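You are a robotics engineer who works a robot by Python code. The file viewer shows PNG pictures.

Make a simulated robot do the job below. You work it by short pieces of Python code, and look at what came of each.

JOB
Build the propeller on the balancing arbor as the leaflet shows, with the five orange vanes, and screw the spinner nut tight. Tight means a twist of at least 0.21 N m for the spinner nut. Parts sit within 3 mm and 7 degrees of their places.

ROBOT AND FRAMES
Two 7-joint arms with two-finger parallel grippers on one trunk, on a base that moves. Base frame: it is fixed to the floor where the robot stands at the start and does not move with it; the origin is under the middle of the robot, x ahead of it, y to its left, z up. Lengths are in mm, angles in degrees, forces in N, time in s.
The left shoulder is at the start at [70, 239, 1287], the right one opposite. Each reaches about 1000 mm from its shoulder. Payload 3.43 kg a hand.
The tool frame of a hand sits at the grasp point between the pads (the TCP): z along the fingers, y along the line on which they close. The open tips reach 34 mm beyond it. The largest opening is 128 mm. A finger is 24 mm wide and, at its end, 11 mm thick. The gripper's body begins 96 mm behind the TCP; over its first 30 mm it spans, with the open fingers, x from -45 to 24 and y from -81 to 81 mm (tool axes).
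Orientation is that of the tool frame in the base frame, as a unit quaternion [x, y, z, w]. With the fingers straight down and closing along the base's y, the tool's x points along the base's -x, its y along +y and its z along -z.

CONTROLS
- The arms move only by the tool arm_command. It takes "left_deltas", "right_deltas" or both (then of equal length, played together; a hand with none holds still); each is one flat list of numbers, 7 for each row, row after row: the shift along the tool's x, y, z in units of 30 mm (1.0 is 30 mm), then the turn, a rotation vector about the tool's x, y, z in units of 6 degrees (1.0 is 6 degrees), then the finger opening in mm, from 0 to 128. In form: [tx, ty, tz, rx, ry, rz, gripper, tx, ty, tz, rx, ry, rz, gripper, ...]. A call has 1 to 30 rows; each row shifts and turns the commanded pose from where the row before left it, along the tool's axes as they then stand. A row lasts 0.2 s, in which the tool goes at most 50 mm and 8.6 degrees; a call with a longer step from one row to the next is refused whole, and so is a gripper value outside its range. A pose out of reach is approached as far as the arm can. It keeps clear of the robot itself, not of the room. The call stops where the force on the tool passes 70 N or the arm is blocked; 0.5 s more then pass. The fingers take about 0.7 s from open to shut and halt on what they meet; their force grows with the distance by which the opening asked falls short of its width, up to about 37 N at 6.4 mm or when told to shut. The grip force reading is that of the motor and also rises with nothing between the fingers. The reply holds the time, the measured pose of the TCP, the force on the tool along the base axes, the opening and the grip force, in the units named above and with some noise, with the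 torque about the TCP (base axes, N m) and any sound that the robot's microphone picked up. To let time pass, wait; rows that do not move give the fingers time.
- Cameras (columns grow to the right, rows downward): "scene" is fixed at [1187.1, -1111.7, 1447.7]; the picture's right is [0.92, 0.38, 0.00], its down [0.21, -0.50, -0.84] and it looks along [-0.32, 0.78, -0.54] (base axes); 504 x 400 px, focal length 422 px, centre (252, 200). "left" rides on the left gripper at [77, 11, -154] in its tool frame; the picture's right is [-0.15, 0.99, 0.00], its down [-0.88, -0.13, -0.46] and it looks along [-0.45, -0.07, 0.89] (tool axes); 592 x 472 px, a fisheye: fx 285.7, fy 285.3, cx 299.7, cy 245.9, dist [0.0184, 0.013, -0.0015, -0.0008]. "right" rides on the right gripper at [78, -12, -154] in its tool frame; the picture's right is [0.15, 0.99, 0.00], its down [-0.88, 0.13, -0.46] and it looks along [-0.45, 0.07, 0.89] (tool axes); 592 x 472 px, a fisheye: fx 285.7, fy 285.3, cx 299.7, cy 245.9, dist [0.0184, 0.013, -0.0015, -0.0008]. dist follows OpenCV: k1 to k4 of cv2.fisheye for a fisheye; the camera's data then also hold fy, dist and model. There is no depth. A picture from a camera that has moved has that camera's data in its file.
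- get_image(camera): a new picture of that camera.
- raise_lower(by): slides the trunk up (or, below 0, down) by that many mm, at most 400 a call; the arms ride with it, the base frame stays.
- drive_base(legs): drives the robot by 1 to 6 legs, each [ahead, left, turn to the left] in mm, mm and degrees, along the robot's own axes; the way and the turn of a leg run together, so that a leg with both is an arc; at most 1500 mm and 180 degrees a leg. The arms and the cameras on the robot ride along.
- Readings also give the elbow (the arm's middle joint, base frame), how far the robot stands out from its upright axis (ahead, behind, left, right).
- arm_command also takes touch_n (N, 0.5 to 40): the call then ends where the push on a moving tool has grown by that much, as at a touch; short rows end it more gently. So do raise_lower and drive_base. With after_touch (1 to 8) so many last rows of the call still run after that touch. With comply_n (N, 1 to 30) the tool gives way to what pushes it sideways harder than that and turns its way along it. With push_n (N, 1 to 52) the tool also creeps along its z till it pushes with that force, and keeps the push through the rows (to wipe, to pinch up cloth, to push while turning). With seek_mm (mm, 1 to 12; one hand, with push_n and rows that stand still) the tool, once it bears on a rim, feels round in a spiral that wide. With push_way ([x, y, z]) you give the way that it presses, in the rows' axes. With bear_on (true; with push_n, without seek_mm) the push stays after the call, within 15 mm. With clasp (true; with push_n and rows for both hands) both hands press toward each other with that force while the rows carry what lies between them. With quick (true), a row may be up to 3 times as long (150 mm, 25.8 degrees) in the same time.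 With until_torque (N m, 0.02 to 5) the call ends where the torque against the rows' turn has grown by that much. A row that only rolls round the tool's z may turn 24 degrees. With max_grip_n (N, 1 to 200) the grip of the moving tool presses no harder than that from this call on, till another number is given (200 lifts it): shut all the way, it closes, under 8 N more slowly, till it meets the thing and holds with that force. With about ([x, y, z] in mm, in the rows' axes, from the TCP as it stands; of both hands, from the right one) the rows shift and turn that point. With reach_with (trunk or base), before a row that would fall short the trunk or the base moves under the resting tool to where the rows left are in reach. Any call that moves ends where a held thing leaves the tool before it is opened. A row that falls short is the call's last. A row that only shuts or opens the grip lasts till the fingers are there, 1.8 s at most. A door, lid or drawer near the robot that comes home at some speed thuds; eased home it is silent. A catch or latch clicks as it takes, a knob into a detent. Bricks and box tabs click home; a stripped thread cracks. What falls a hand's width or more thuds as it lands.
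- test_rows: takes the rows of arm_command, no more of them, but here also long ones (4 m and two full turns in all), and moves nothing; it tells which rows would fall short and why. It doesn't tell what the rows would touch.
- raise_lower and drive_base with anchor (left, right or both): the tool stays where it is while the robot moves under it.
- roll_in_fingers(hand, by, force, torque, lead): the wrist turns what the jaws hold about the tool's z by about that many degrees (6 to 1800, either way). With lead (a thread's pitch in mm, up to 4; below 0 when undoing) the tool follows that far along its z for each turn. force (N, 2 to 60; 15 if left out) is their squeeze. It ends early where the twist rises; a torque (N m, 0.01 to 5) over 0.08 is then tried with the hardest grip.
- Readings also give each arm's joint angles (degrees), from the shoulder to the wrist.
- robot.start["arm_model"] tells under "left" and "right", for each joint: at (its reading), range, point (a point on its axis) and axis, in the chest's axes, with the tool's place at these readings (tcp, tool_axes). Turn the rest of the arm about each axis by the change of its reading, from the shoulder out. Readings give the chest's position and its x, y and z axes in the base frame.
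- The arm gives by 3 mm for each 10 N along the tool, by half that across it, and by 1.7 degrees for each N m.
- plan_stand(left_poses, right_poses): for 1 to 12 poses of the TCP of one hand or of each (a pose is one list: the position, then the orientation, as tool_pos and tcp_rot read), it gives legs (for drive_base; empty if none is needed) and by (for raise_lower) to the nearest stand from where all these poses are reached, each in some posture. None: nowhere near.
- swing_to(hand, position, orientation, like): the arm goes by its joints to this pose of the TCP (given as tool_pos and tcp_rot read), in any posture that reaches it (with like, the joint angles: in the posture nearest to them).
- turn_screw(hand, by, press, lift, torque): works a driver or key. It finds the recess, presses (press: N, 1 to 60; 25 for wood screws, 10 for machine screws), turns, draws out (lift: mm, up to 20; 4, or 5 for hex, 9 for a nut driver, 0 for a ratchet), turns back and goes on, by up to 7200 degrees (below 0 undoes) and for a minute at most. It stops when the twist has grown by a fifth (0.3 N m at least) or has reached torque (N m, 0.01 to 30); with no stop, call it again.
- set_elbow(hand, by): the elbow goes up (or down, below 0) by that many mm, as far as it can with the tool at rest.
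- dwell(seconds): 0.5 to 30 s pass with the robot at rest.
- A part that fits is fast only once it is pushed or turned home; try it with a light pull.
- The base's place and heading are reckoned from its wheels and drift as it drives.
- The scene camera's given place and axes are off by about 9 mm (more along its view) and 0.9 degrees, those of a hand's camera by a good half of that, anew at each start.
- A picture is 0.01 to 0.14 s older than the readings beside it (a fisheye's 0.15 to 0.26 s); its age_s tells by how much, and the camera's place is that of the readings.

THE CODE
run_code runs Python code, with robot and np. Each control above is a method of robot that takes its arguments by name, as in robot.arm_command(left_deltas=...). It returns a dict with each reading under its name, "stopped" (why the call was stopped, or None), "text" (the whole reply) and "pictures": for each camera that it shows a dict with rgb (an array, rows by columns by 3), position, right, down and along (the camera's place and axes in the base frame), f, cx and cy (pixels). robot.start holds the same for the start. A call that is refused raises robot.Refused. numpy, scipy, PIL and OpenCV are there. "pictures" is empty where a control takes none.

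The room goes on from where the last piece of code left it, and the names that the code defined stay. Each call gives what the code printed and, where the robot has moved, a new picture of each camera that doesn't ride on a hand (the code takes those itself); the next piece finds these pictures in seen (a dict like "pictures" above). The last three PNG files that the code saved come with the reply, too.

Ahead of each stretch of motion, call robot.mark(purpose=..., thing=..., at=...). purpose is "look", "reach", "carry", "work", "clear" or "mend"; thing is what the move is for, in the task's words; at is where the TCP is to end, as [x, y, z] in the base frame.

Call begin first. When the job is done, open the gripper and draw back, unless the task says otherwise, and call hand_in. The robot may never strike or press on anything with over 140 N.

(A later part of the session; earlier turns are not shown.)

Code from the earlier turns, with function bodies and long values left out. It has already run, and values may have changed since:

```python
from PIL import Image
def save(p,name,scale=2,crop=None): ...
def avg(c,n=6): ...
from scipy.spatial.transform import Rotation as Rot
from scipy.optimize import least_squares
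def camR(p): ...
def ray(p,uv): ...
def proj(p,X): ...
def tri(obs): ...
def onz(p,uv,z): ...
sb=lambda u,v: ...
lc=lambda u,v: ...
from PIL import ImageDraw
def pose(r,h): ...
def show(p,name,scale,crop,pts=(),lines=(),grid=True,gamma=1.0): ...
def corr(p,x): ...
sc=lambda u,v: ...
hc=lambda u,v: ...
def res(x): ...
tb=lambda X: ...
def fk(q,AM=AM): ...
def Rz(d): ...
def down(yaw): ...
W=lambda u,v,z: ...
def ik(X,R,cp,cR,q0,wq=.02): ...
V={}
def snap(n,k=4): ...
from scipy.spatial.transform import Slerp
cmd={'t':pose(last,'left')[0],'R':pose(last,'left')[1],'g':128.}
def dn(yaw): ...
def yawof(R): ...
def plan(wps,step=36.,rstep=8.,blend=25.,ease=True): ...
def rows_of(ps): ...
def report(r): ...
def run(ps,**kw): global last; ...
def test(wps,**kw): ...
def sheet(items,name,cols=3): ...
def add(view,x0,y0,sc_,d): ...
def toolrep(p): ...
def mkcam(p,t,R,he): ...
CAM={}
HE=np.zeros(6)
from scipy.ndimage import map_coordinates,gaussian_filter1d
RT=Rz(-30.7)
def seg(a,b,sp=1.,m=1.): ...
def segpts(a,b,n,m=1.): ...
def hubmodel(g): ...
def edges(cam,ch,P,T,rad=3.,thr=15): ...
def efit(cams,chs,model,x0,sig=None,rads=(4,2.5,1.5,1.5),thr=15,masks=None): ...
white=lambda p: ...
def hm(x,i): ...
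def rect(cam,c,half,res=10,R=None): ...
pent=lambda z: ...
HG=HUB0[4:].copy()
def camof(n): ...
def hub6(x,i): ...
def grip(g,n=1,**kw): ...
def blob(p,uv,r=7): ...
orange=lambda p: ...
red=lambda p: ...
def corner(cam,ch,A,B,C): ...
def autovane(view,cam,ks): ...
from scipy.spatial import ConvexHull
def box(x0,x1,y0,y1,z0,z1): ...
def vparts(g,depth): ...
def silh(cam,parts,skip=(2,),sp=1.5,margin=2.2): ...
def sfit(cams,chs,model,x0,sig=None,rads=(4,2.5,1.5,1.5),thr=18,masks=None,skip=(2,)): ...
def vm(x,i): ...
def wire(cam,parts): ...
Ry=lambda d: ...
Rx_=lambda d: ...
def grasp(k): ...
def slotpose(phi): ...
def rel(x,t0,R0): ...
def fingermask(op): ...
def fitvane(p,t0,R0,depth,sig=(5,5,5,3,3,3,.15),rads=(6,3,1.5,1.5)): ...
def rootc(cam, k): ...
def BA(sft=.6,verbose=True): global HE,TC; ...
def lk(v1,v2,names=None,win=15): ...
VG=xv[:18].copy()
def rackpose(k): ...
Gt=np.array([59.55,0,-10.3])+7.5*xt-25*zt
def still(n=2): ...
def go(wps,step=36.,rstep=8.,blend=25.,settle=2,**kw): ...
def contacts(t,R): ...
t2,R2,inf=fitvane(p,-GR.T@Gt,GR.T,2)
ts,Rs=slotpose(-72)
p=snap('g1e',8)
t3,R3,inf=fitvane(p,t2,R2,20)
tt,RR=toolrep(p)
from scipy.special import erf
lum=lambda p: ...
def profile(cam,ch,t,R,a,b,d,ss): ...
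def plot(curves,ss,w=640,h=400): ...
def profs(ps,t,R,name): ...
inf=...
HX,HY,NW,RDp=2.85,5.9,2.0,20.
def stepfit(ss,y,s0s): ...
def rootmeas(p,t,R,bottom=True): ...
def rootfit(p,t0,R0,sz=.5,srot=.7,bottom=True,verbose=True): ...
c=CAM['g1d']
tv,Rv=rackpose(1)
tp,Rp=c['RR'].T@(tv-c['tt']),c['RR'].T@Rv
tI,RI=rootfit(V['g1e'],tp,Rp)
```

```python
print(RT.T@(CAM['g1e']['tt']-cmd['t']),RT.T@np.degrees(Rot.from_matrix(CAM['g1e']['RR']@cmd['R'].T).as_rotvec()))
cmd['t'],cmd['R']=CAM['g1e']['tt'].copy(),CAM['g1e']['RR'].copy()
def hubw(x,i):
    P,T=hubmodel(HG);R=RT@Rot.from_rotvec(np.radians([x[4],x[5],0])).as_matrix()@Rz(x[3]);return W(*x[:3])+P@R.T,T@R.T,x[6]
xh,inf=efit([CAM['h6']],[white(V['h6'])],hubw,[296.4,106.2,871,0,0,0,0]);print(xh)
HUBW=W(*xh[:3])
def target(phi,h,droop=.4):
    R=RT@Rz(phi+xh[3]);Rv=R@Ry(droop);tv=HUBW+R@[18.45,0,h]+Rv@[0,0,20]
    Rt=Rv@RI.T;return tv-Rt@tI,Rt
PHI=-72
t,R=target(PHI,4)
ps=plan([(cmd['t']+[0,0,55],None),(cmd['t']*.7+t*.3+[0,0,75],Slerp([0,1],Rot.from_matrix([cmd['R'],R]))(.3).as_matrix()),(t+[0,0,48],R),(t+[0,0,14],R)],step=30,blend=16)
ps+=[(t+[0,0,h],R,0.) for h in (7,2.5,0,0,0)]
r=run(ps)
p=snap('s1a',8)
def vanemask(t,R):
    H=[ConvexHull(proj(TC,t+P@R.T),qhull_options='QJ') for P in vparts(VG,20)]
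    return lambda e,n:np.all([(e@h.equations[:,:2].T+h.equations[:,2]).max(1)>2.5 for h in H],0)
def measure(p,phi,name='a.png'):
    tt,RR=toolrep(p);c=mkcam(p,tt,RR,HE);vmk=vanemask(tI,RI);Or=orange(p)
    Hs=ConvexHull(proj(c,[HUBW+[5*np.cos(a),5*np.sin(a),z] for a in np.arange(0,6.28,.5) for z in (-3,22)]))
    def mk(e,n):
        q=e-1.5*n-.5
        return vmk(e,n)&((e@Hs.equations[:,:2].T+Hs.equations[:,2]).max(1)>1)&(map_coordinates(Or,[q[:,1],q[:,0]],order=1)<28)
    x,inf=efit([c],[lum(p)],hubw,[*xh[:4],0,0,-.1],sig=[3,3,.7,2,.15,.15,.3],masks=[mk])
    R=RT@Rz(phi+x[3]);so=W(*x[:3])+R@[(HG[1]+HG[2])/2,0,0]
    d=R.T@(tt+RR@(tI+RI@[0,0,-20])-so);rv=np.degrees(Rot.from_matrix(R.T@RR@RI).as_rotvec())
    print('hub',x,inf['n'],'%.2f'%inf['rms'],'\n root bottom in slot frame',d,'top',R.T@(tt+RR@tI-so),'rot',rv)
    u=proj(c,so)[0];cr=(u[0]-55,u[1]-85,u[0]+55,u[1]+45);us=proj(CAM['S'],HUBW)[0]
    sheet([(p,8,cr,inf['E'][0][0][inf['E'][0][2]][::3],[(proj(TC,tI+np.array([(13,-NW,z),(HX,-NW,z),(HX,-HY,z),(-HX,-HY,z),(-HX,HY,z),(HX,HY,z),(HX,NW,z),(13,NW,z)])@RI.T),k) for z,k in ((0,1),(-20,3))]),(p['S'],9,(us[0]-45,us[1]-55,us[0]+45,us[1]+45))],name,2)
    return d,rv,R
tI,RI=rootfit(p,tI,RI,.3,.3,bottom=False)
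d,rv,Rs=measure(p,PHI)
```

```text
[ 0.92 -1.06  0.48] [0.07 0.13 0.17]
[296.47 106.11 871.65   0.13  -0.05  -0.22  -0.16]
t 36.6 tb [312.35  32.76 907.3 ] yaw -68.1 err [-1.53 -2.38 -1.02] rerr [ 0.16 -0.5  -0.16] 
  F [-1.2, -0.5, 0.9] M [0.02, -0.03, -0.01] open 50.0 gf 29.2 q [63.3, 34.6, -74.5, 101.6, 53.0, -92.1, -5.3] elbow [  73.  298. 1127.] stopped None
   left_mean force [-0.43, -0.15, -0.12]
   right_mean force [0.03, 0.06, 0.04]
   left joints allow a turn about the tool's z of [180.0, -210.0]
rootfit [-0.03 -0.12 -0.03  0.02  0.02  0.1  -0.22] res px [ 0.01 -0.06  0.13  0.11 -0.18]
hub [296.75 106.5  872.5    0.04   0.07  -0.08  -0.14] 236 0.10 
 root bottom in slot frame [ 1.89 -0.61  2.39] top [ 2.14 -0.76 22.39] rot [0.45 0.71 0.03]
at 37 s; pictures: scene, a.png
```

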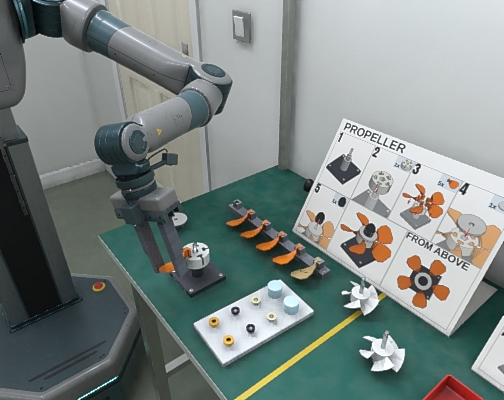

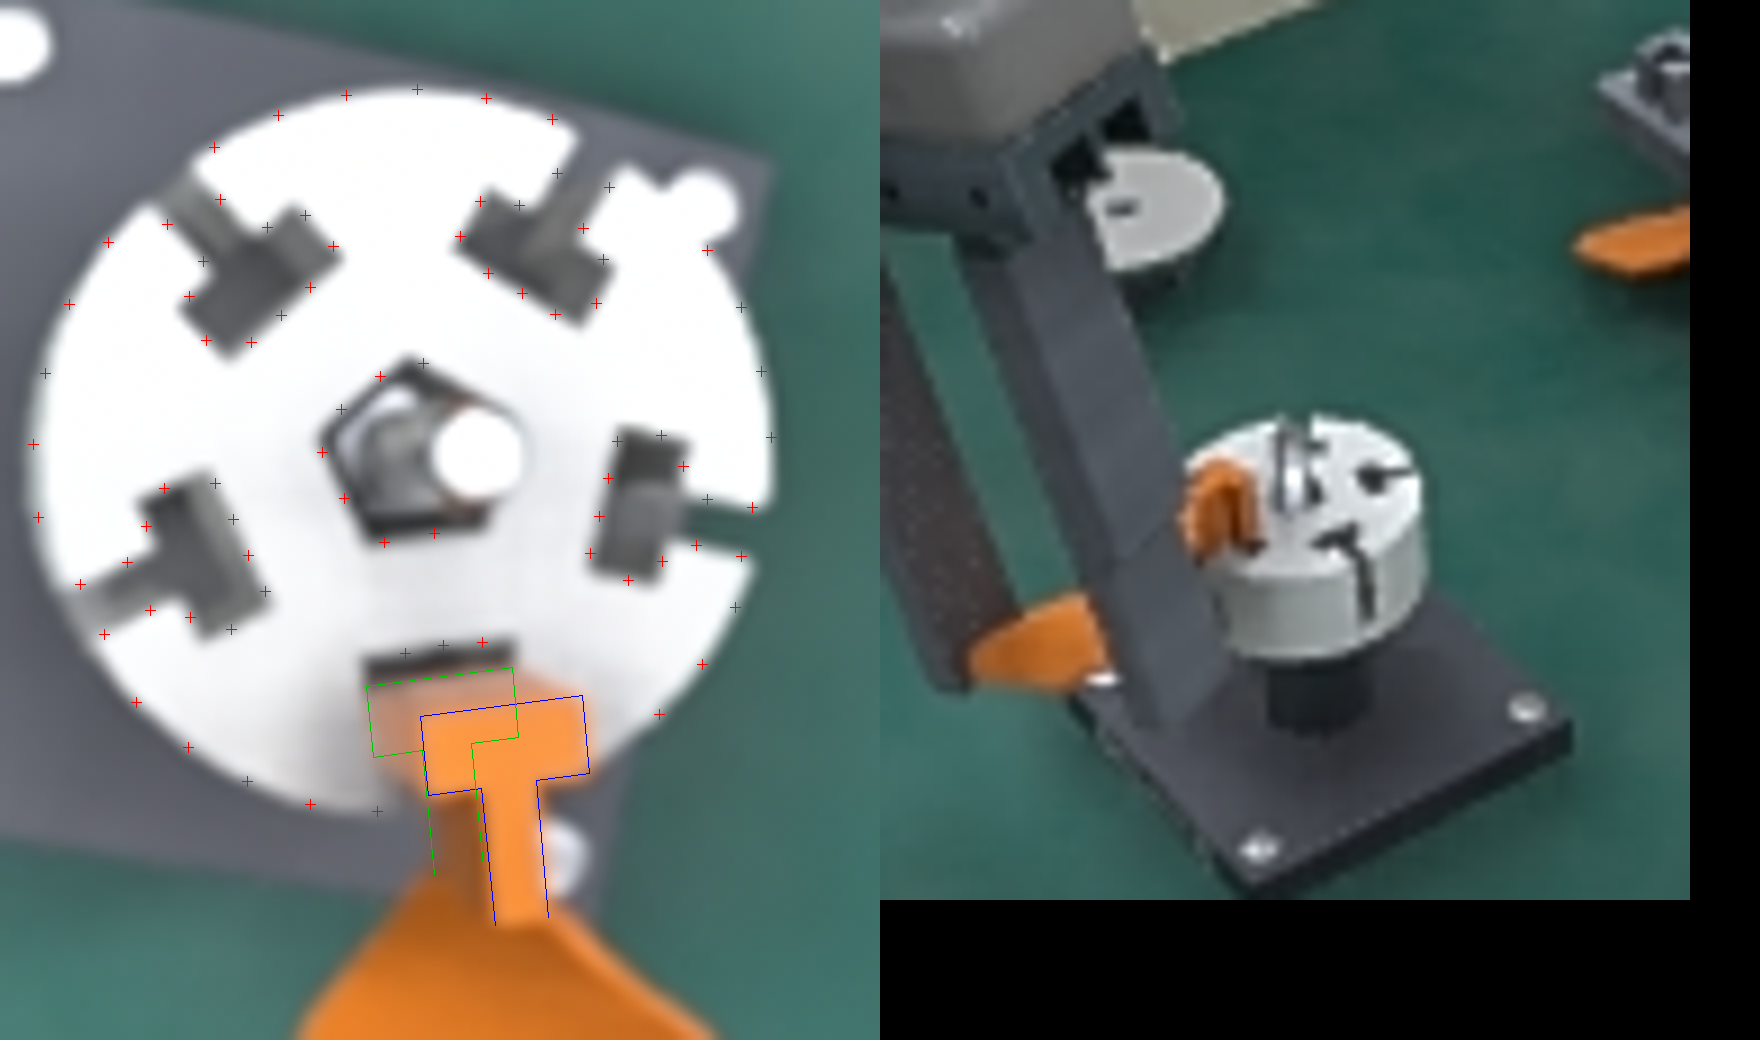

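```python
def nudge(Rs,dv,rv=(0,0,0),n=2,settle=3,**kw):
    pb=tI+RI@[0,0,-20];B=cmd['t']+cmd['R']@pb;ps=[]
    for f in np.arange(1,n+1)/n:
        R=Rot.from_rotvec(f*np.radians(Rs@np.array(rv,float))).as_matrix()@cmd['R']
        ps.append((B+f*Rs@np.array(dv,float)-R@pb,R,cmd['g']))
    return run(ps+[ps[-1]]*settle,**kw)
r=nudge(Rs,[-d[0],-d[1],-1.2],[-.4,-.3,0])
p=snap('s1b',8);d,rv,Rs=measure(p,PHI)
```

```text
t 37.7 tb [312.07  34.8  906.2 ] yaw -68.1 err [-2.   -2.31 -1.25] rerr [ 0.24 -0.46 -0.19] 
  F [-0.1, -0.1, 0.2] M [0.03, 0.0, 0.02] open 50.0 gf 28.9 q [63.1, 35.0, -74.3, 101.5, 53.5, -91.8, -5.7] elbow [  71.  303. 1127.] stopped None
   left_mean force [-0.31, -0.02, -0.16]
   right_mean force [0.13, 0.28, 0.0]
   left joints allow a turn about the tool's z of [180.0, -210.0]
hub [296.65 105.6  872.12   0.04   0.1   -0.05  -0.17] 230 0.11 
 root bottom in slot frame [-0.78 -0.39  1.58] top [-0.63 -0.38 21.58] rot [-0.03  0.43 -0.01]
at 38 s; pictures: scene, a.png
```

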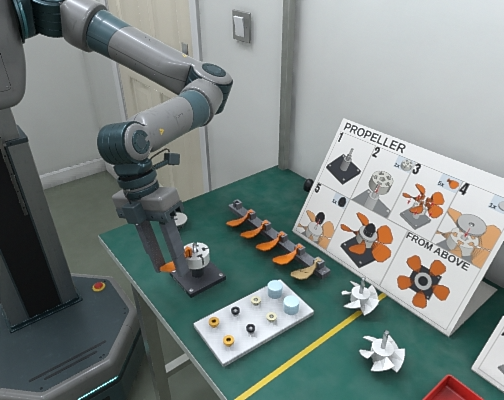

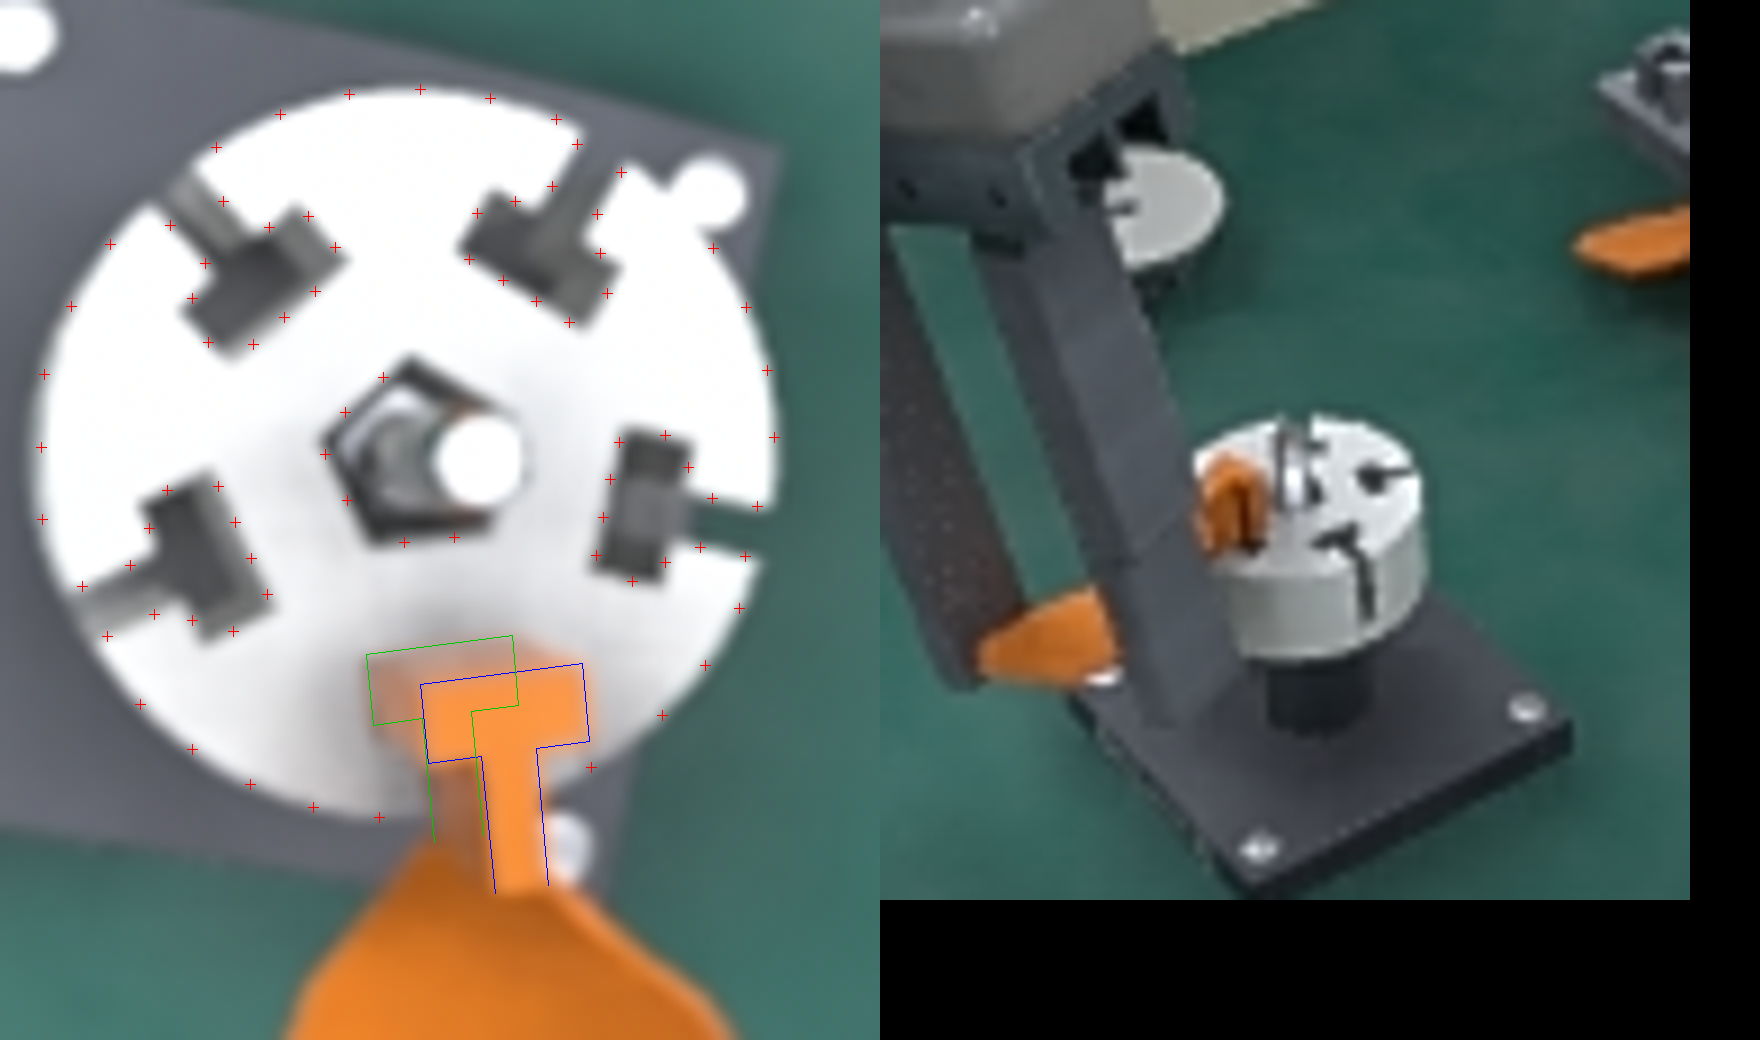

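```python
r=nudge(Rs,[.65,.35,-.9])
p=snap('s1c',8);d,rv,Rs=measure(p,PHI)
```

```text
t 38.8 tb [312.12  35.88 905.3 ] yaw -68.1 err [-1.6  -0.7  -1.25] rerr [ 0.17 -0.38 -0.2 ] 
  F [-0.1, 0.5, -0.6] M [-0.01, -0.01, 0.01] open 50.0 gf 29.5 q [63.1, 35.0, -74.3, 101.4, 53.4, -91.7, -5.7] elbow [  71.  303. 1127.] stopped None
   left_mean force [-0.15, -0.28, -0.07]
   right_mean force [-0.19, 0.34, -0.07]
   left joints allow a turn about the tool's z of [180.0, -210.0]
hub [296.88 105.51 871.83  -0.03   0.13  -0.03  -0.17] 231 0.14 
 root bottom in slot frame [-0.64 -0.35  0.48] top [-0.5  -0.33 20.48] rot [-0.05  0.4   0.01]
at 39 s; pictures: scene, a.png
```

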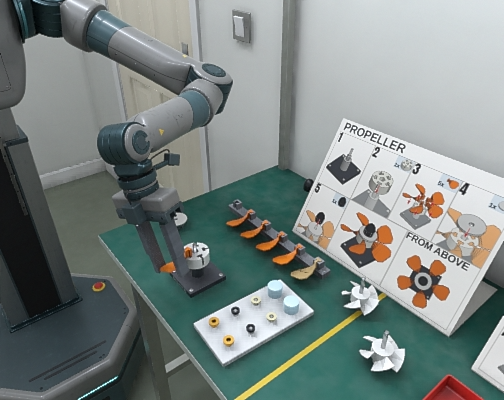

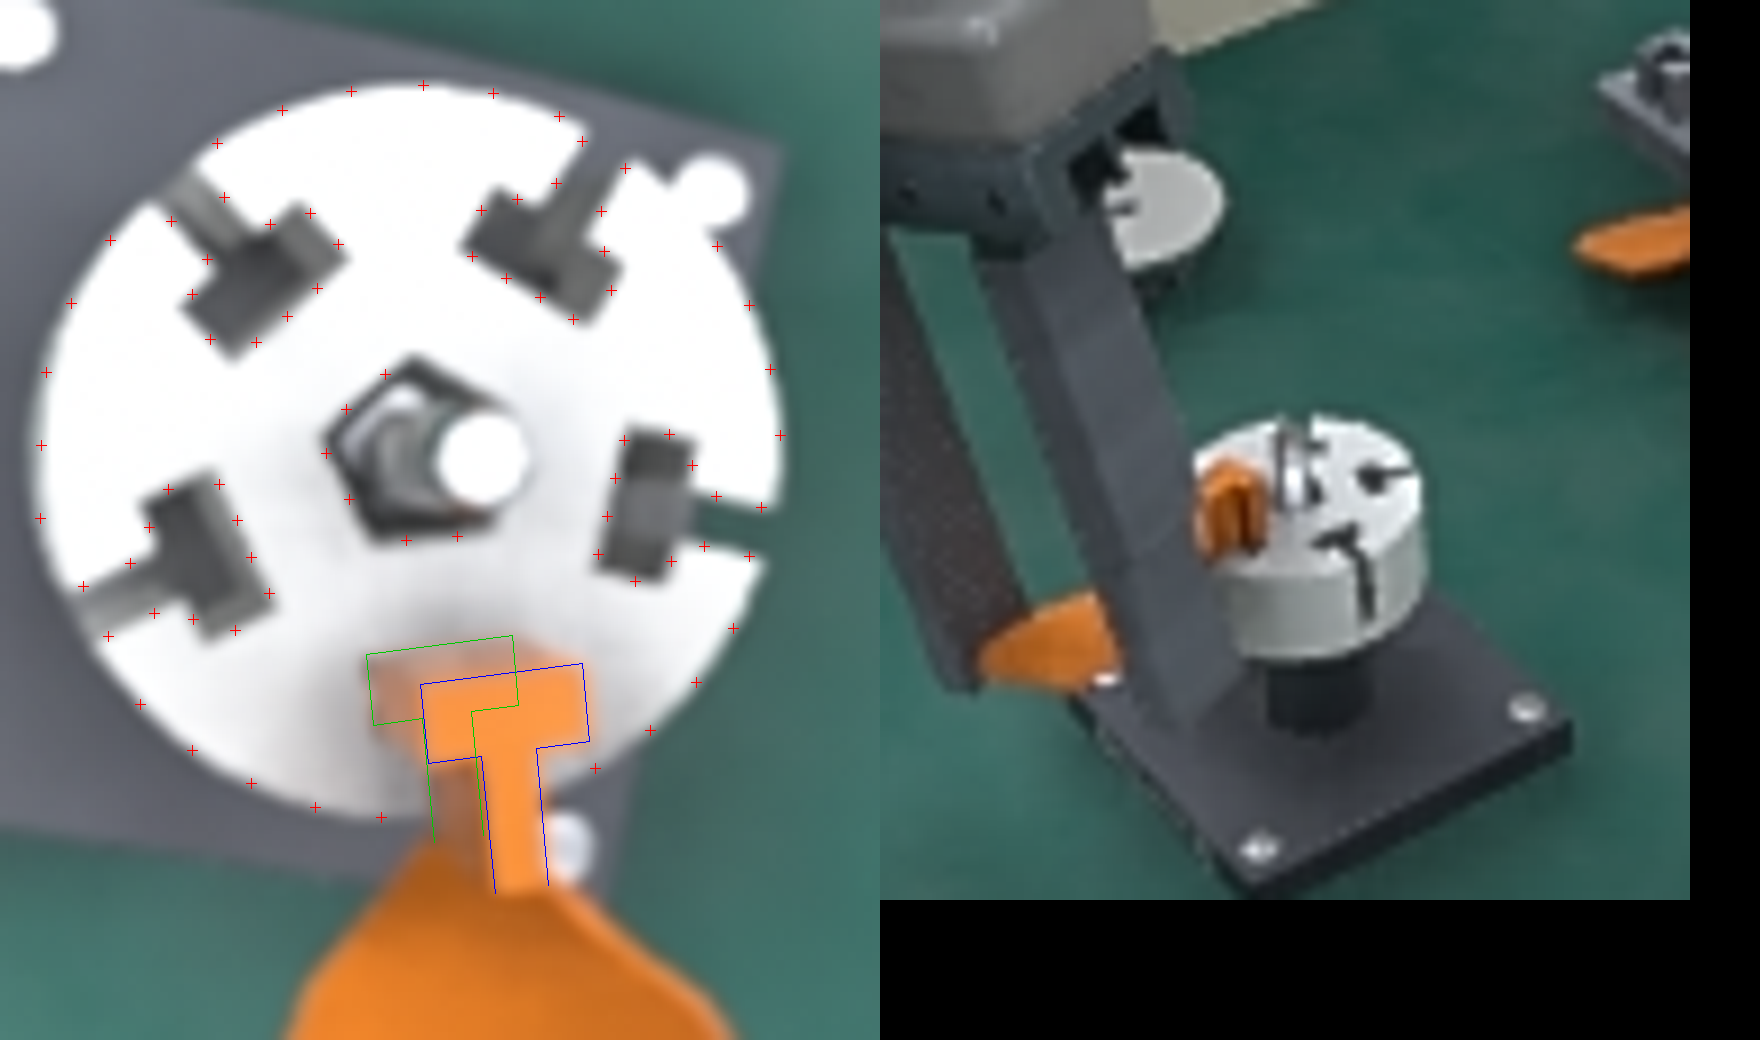

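```python
r=nudge(Rs,[.55,.3,0],n=1)
p=snap('s1d',8);d,rv,Rs=measure(p,PHI)
```

```text
t 39.7 tb [311.95  35.2  905.5 ] yaw -68.1 err [-2.27 -0.6  -1.05] rerr [ 0.24 -0.46 -0.19] 
  F [-0.1, 0.5, 0.1] M [0.02, 0.0, 0.02] open 50.0 gf 28.9 q [63.1, 34.9, -74.3, 101.4, 53.4, -91.8, -5.7] elbow [  71.  301. 1125.] stopped None
   left_mean force [0.24, -0.2, -0.02]
   right_mean force [0.07, -0.3, -0.25]
   left joints allow a turn about the tool's z of [180.0, -210.0]
hub [297.   106.18 872.15  -0.     0.42  -0.03  -0.16] 229 0.11 
 root bottom in slot frame [-0.03 -0.83  0.5 ] top [ 0.14 -0.83 20.5 ] rot [0.   0.48 0.02]
at 40 s; pictures: scene, a.png
```

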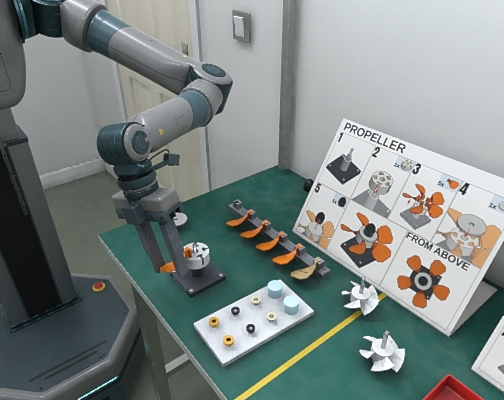

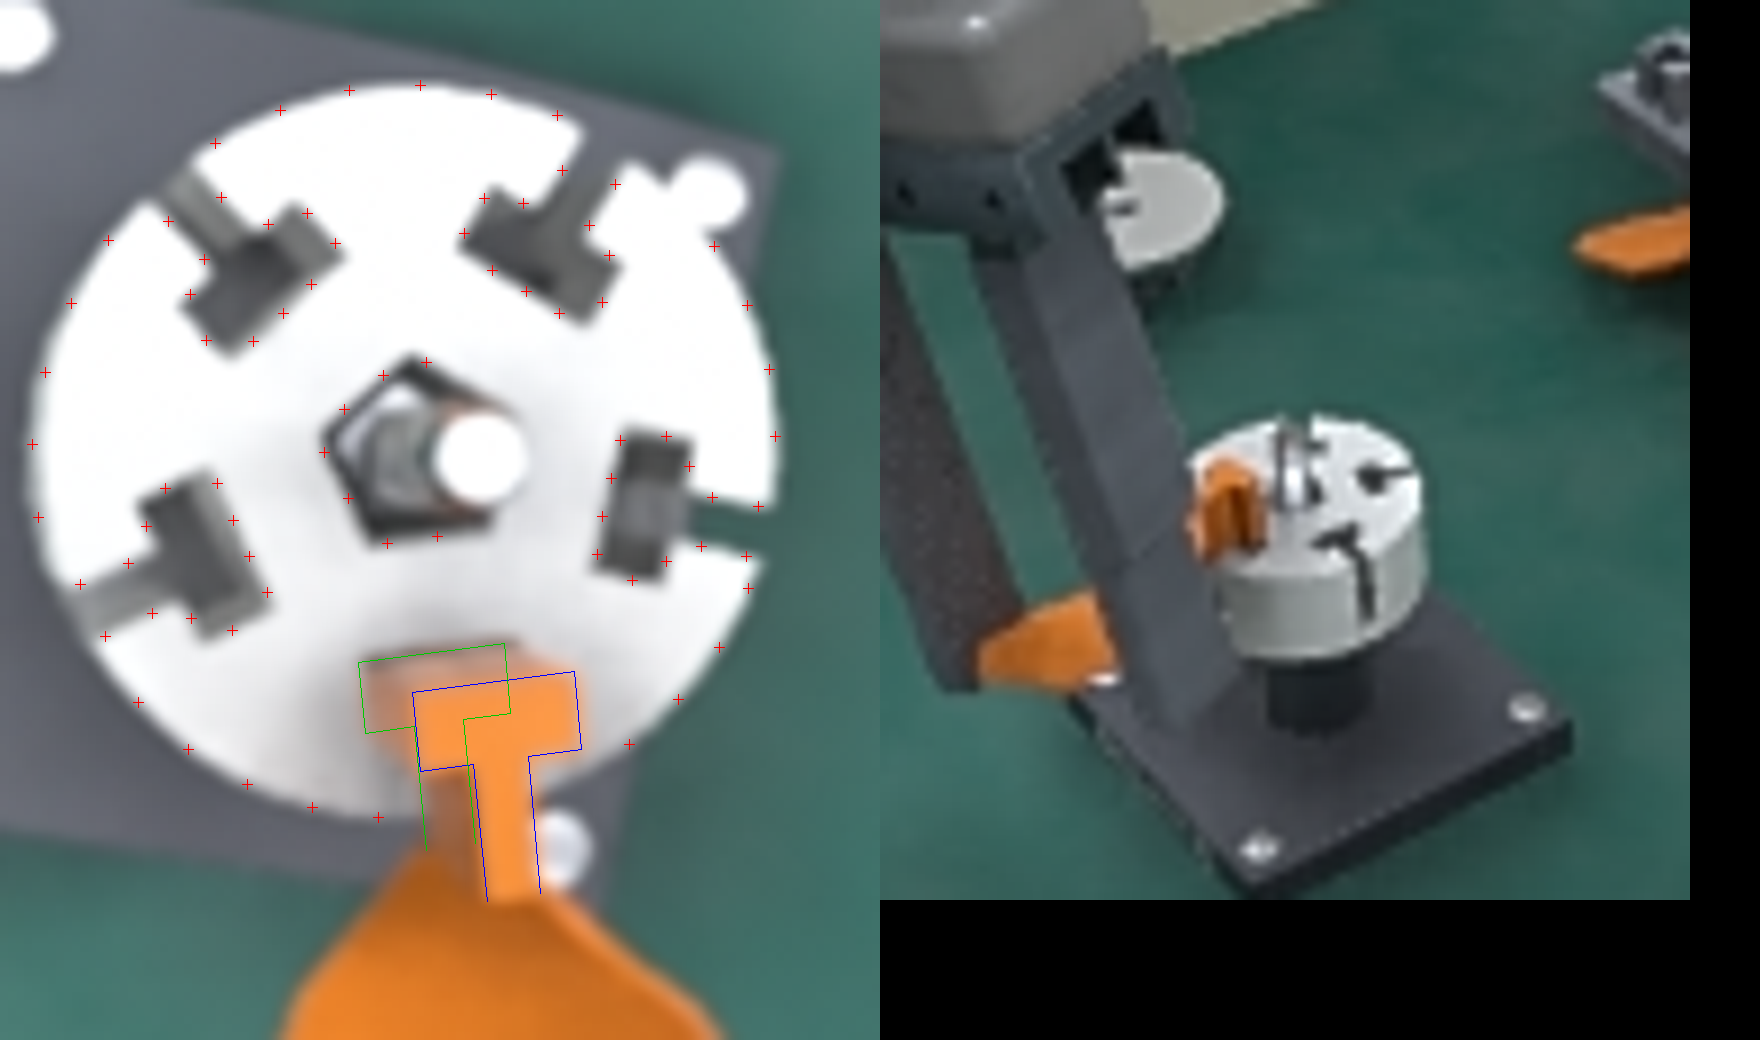

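```python
r=nudge(Rs,[0,.7,0],n=1)
p=snap('s1e',8);d,rv,Rs=measure(p,PHI)
```

```text
t 40.6 tb [313.97  35.12 905.4 ] yaw -68.1 err [-1.25 -1.54 -1.15] rerr [ 0.17 -0.38 -0.2 ] 
  F [0.7, -0.2, 0.3] M [0.01, 0.0, 0.01] open 50.0 gf 29.2 q [63.2, 34.8, -74.3, 101.1, 53.5, -91.7, -5.9] elbow [  73.  297. 1127.] stopped None
   left_mean force [0.55, 0.33, 0.06]
   right_mean force [0.01, -0.35, 0.23]
   left joints allow a turn about the tool's z of [180.0, -210.0]
hub [296.77 105.25 871.73   0.01  -0.    -0.11  -0.18] 228 0.12 
 root bottom in slot frame [0.32 1.08 0.67] top [ 0.47  1.09 20.67] rot [-0.03  0.42  0.03]
at 41 s; pictures: scene, a.png
```

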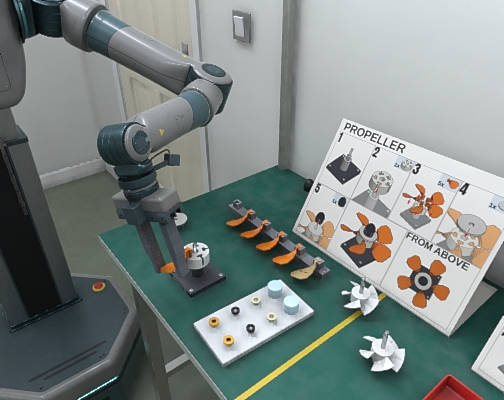

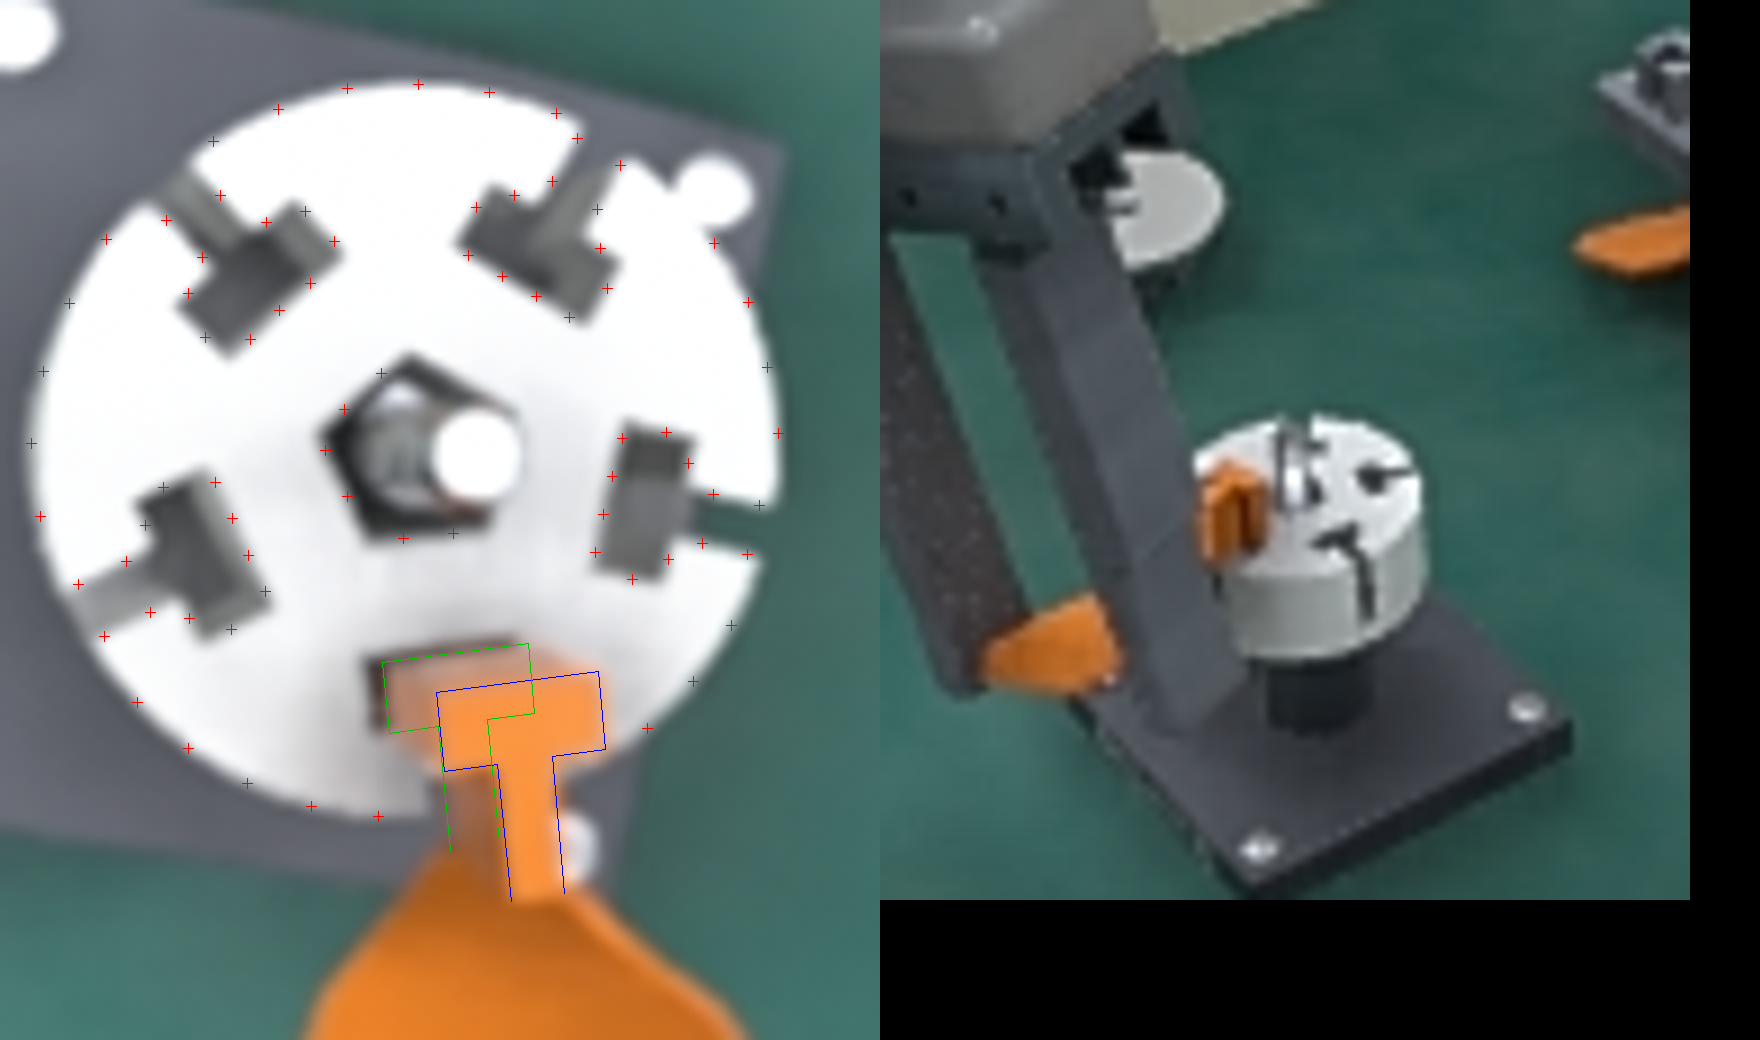

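```python
def path(Rs,dvs,**kw): return run([(cmd['t']+Rs@np.array(dv,float),cmd['R'],cmd['g']) for dv in dvs],**kw)
zc0=cmd['t'][2]
r=path(Rs,[[-.2,-.5,0],[-.35,-.9,0],[-.35,-.9,-.1]]+[[-.35,-.9,-z] for z in (.6,1.2,1.8,2.4,3.)],touch_n=2.5)
print(r['text'][:300])
p=snap('s1f',8);tJ,RJ=rootfit(p,tI,RI,3,3,bottom=False);d,rv,Rs=measure(p,PHI)
```

```text
t 42.5 tb [313.13  35.55 903.1 ] yaw -68.1 err [-0.95 -1.28 -0.45] rerr [ 0.24 -0.46 -0.19] 
  F [-0.1, -0.2, 0.6] M [0.02, -0.01, 0.04] open 50.0 gf 29.3 q [62.9, 35.0, -74.4, 101.2, 53.2, -91.5, -5.8] elbow [  69.  302. 1125.] stopped None
   left joints allow a turn about the tool's z of [180.0, -210.0]
t: 42.5
left_tool_pos: [812.3, -598.8, 903.1]
left_tcp_rot: [0.753, 0.645, 0.082, 0.102]
left_force: [-0.1, -0.2, 0.6]
left_moment: [0.02, -0.01, 0.04]
left_opening: 50.0
left_grasp_force: 29.3
left_joint angles: [62.9, 35.0, -74.4, 101.2, 53.2, -91.5, -5.8]
left_elbow: [738.3, -245.4, 1125.4]
right
rootfit [ 0.05  0.08 -0.3   0.15 -0.14 -0.06 -0.17] res px [ 0.01 -0.08  0.1   0.04 -0.05]
hub [296.89 106.06 871.78   0.11   0.39  -0.06  -0.16] 230 0.11 
 root bottom in slot frame [-0.6  -0.01 -1.35] top [-0.41 -0.03 18.65] rot [ 0.07  0.53 -0.05]
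at 43 s; pictures: scene, a.png
```

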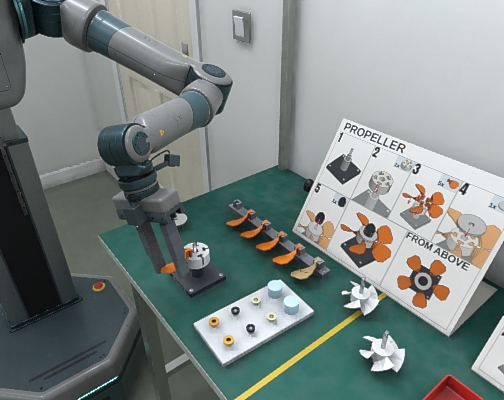

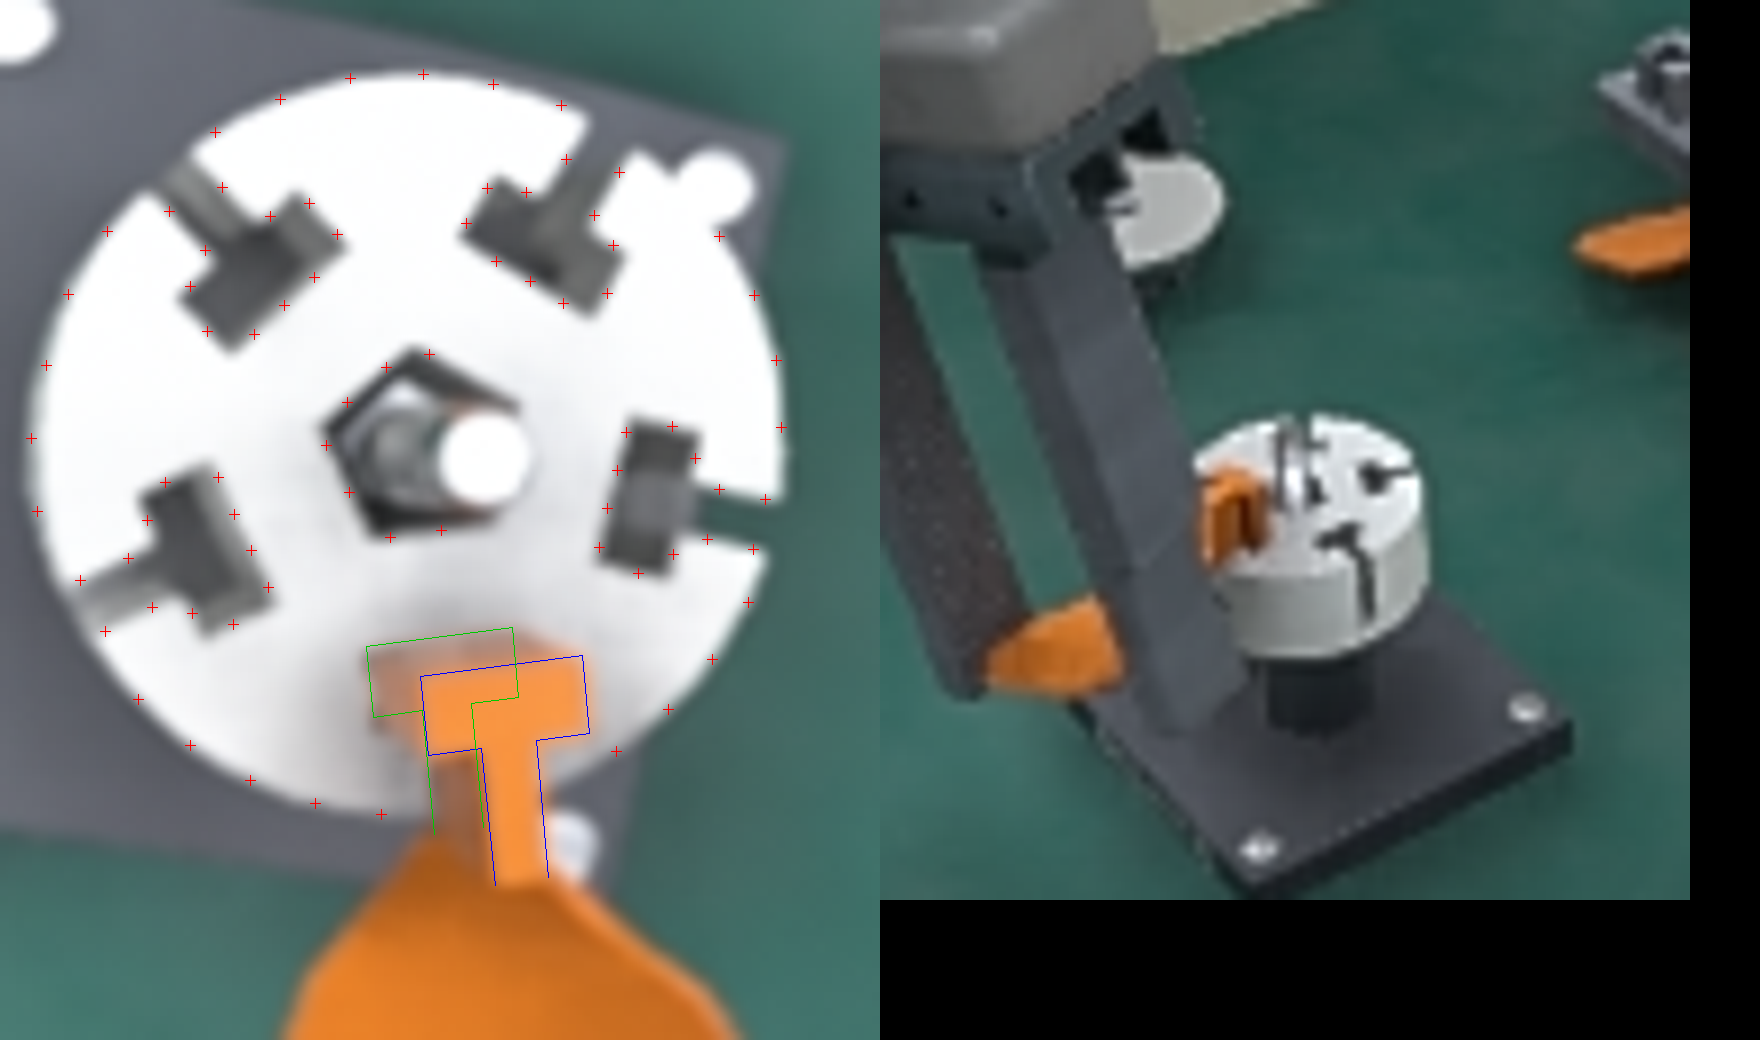

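```python
r=path(Rs,[[.3,0,-z] for z in (.4,1,1.8,3,4.5,6.5,8.5,10.5,12.5,14.5,16,17,17.6,18.2,18.8)],touch_n=3)
print(r['text'][:300])
p=snap('s1g',8);tJ,RJ=rootfit(p,tI,RI,3,3,bottom=False);d,rv,Rs=measure(p,PHI)
```

```text
t 45.9 tb [312.75  34.63 883.2 ] yaw -68.2 err [-1.68 -1.59 -1.55] rerr [ 0.27 -0.46 -0.35] 
  F [-0.3, -0.3, 0.2] M [0.07, -0.01, -0.02] open 50.0 gf 29.1 q [61.5, 34.5, -75.0, 100.0, 51.7, -89.9, -6.0] elbow [  69.  298. 1115.] stopped None
   left joints allow a turn about the tool's z of [180.0, -240.0]
t: 45.9
left_tool_pos: [811.5, -599.4, 883.2]
left_tcp_rot: [0.754, 0.644, 0.082, 0.102]
left_force: [-0.3, -0.3, 0.2]
left_moment: [0.07, -0.01, -0.02]
left_opening: 50.0
left_grasp_force: 29.1
left_joint angles: [61.5, 34.5, -75.0, 100.0, 51.7, -89.9, -6.0]
left_elbow: [736.1, -248.0, 1115.4]
righ
rootfit [-0.78 -0.36  1.    1.   -0.38 -0.15 -0.38] res px [ 0.02 -0.11 -0.02  0.08  0.08]
hub [297.2  105.53 871.09   0.04   0.5   -0.06  -0.22] 230 0.14 
 root bottom in slot frame [  0.08   0.01 -20.29] top [ 0.24 -0.   -0.29] rot [ 0.04  0.46 -0.13]
at 46 s; pictures: scene, a.png
```

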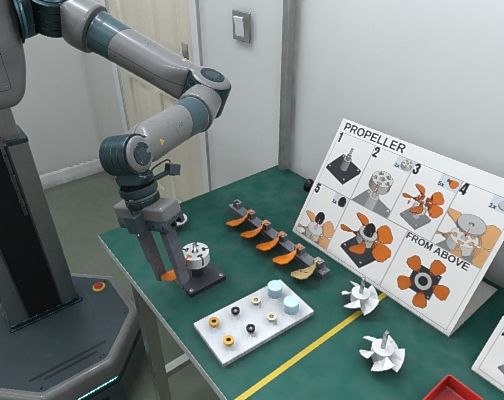

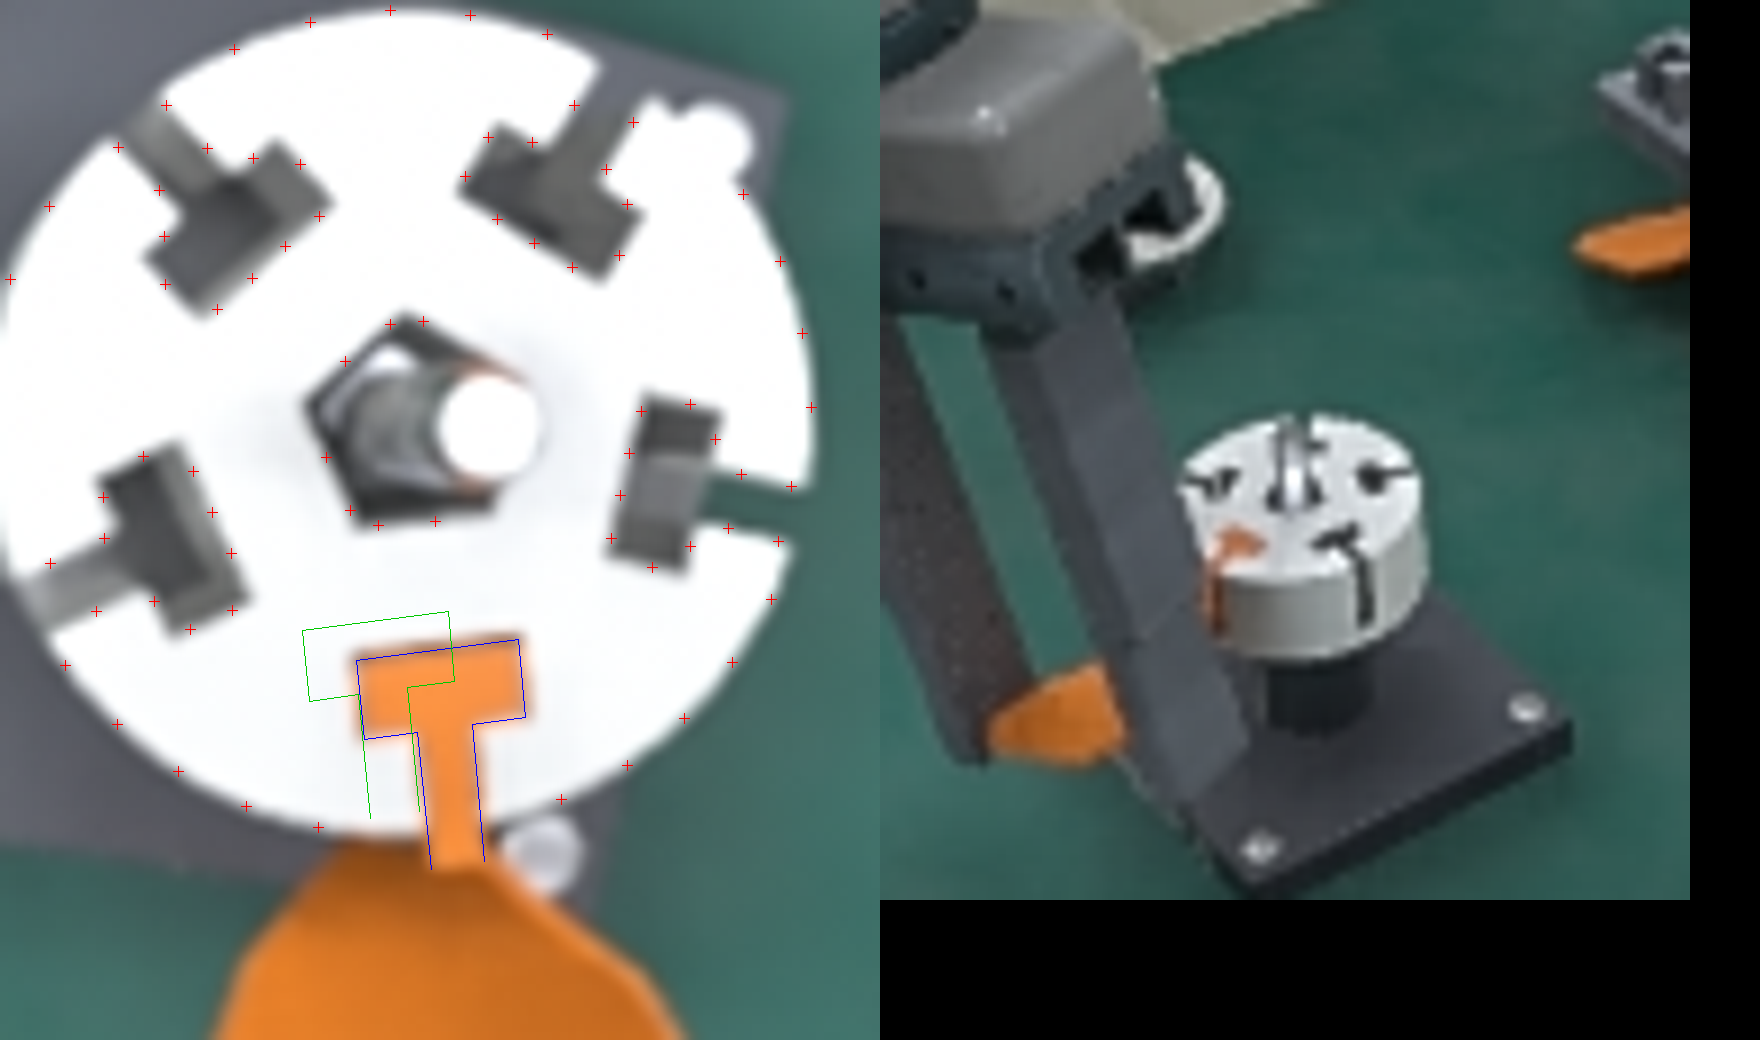

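```python
r=path(Rs,[[0,0,-z] for z in (.5,1,1.5,1.5,1.5)],touch_n=3)
print(r['text'][:200])
p=snap('s1h',6);d,rv,Rs=measure(p,PHI)
```

```text
t 47.1 tb [312.15  34.27 883.8 ] yaw -68.1 err [-2.38 -1.59  0.55] rerr [ 0.48 -0.56 -0.15] 
  F [-0.3, -1.0, 2.5] M [0.1, -0.05, -0.04] open 50.0 gf 28.9 q [61.5, 34.4, -75.1, 99.8, 51.6, -90.0, -6.1] elbow [  68.  297. 1116.] stopped None
   left_mean force [0.29, -0.34, 2.6]
   right_mean force [0.34, -0.31, 0.18]
   left joints allow a turn about the tool's z of [180.0, -240.0]
t: 47.1
left_tool_pos: [810.8, -599.4, 883.8]
left_tcp_rot: [0.753, 0.645, 0.084, 0.101]
left_force: [-0.3, -1.0, 2.5]
left_mean force: [0.29, -0.34, 2.6]
left_moment: [0.1, -0.05, -0.04]
left_opening
hub [297.17 104.93 873.38  -0.11   2.37   0.58  -0.23] 226 0.12 
 root bottom in slot frame [ -0.73  -0.07 -21.56] top [-0.48 -0.09 -1.56] rot [0.07 0.69 0.14]
at 47 s; pictures: scene, a.png
```

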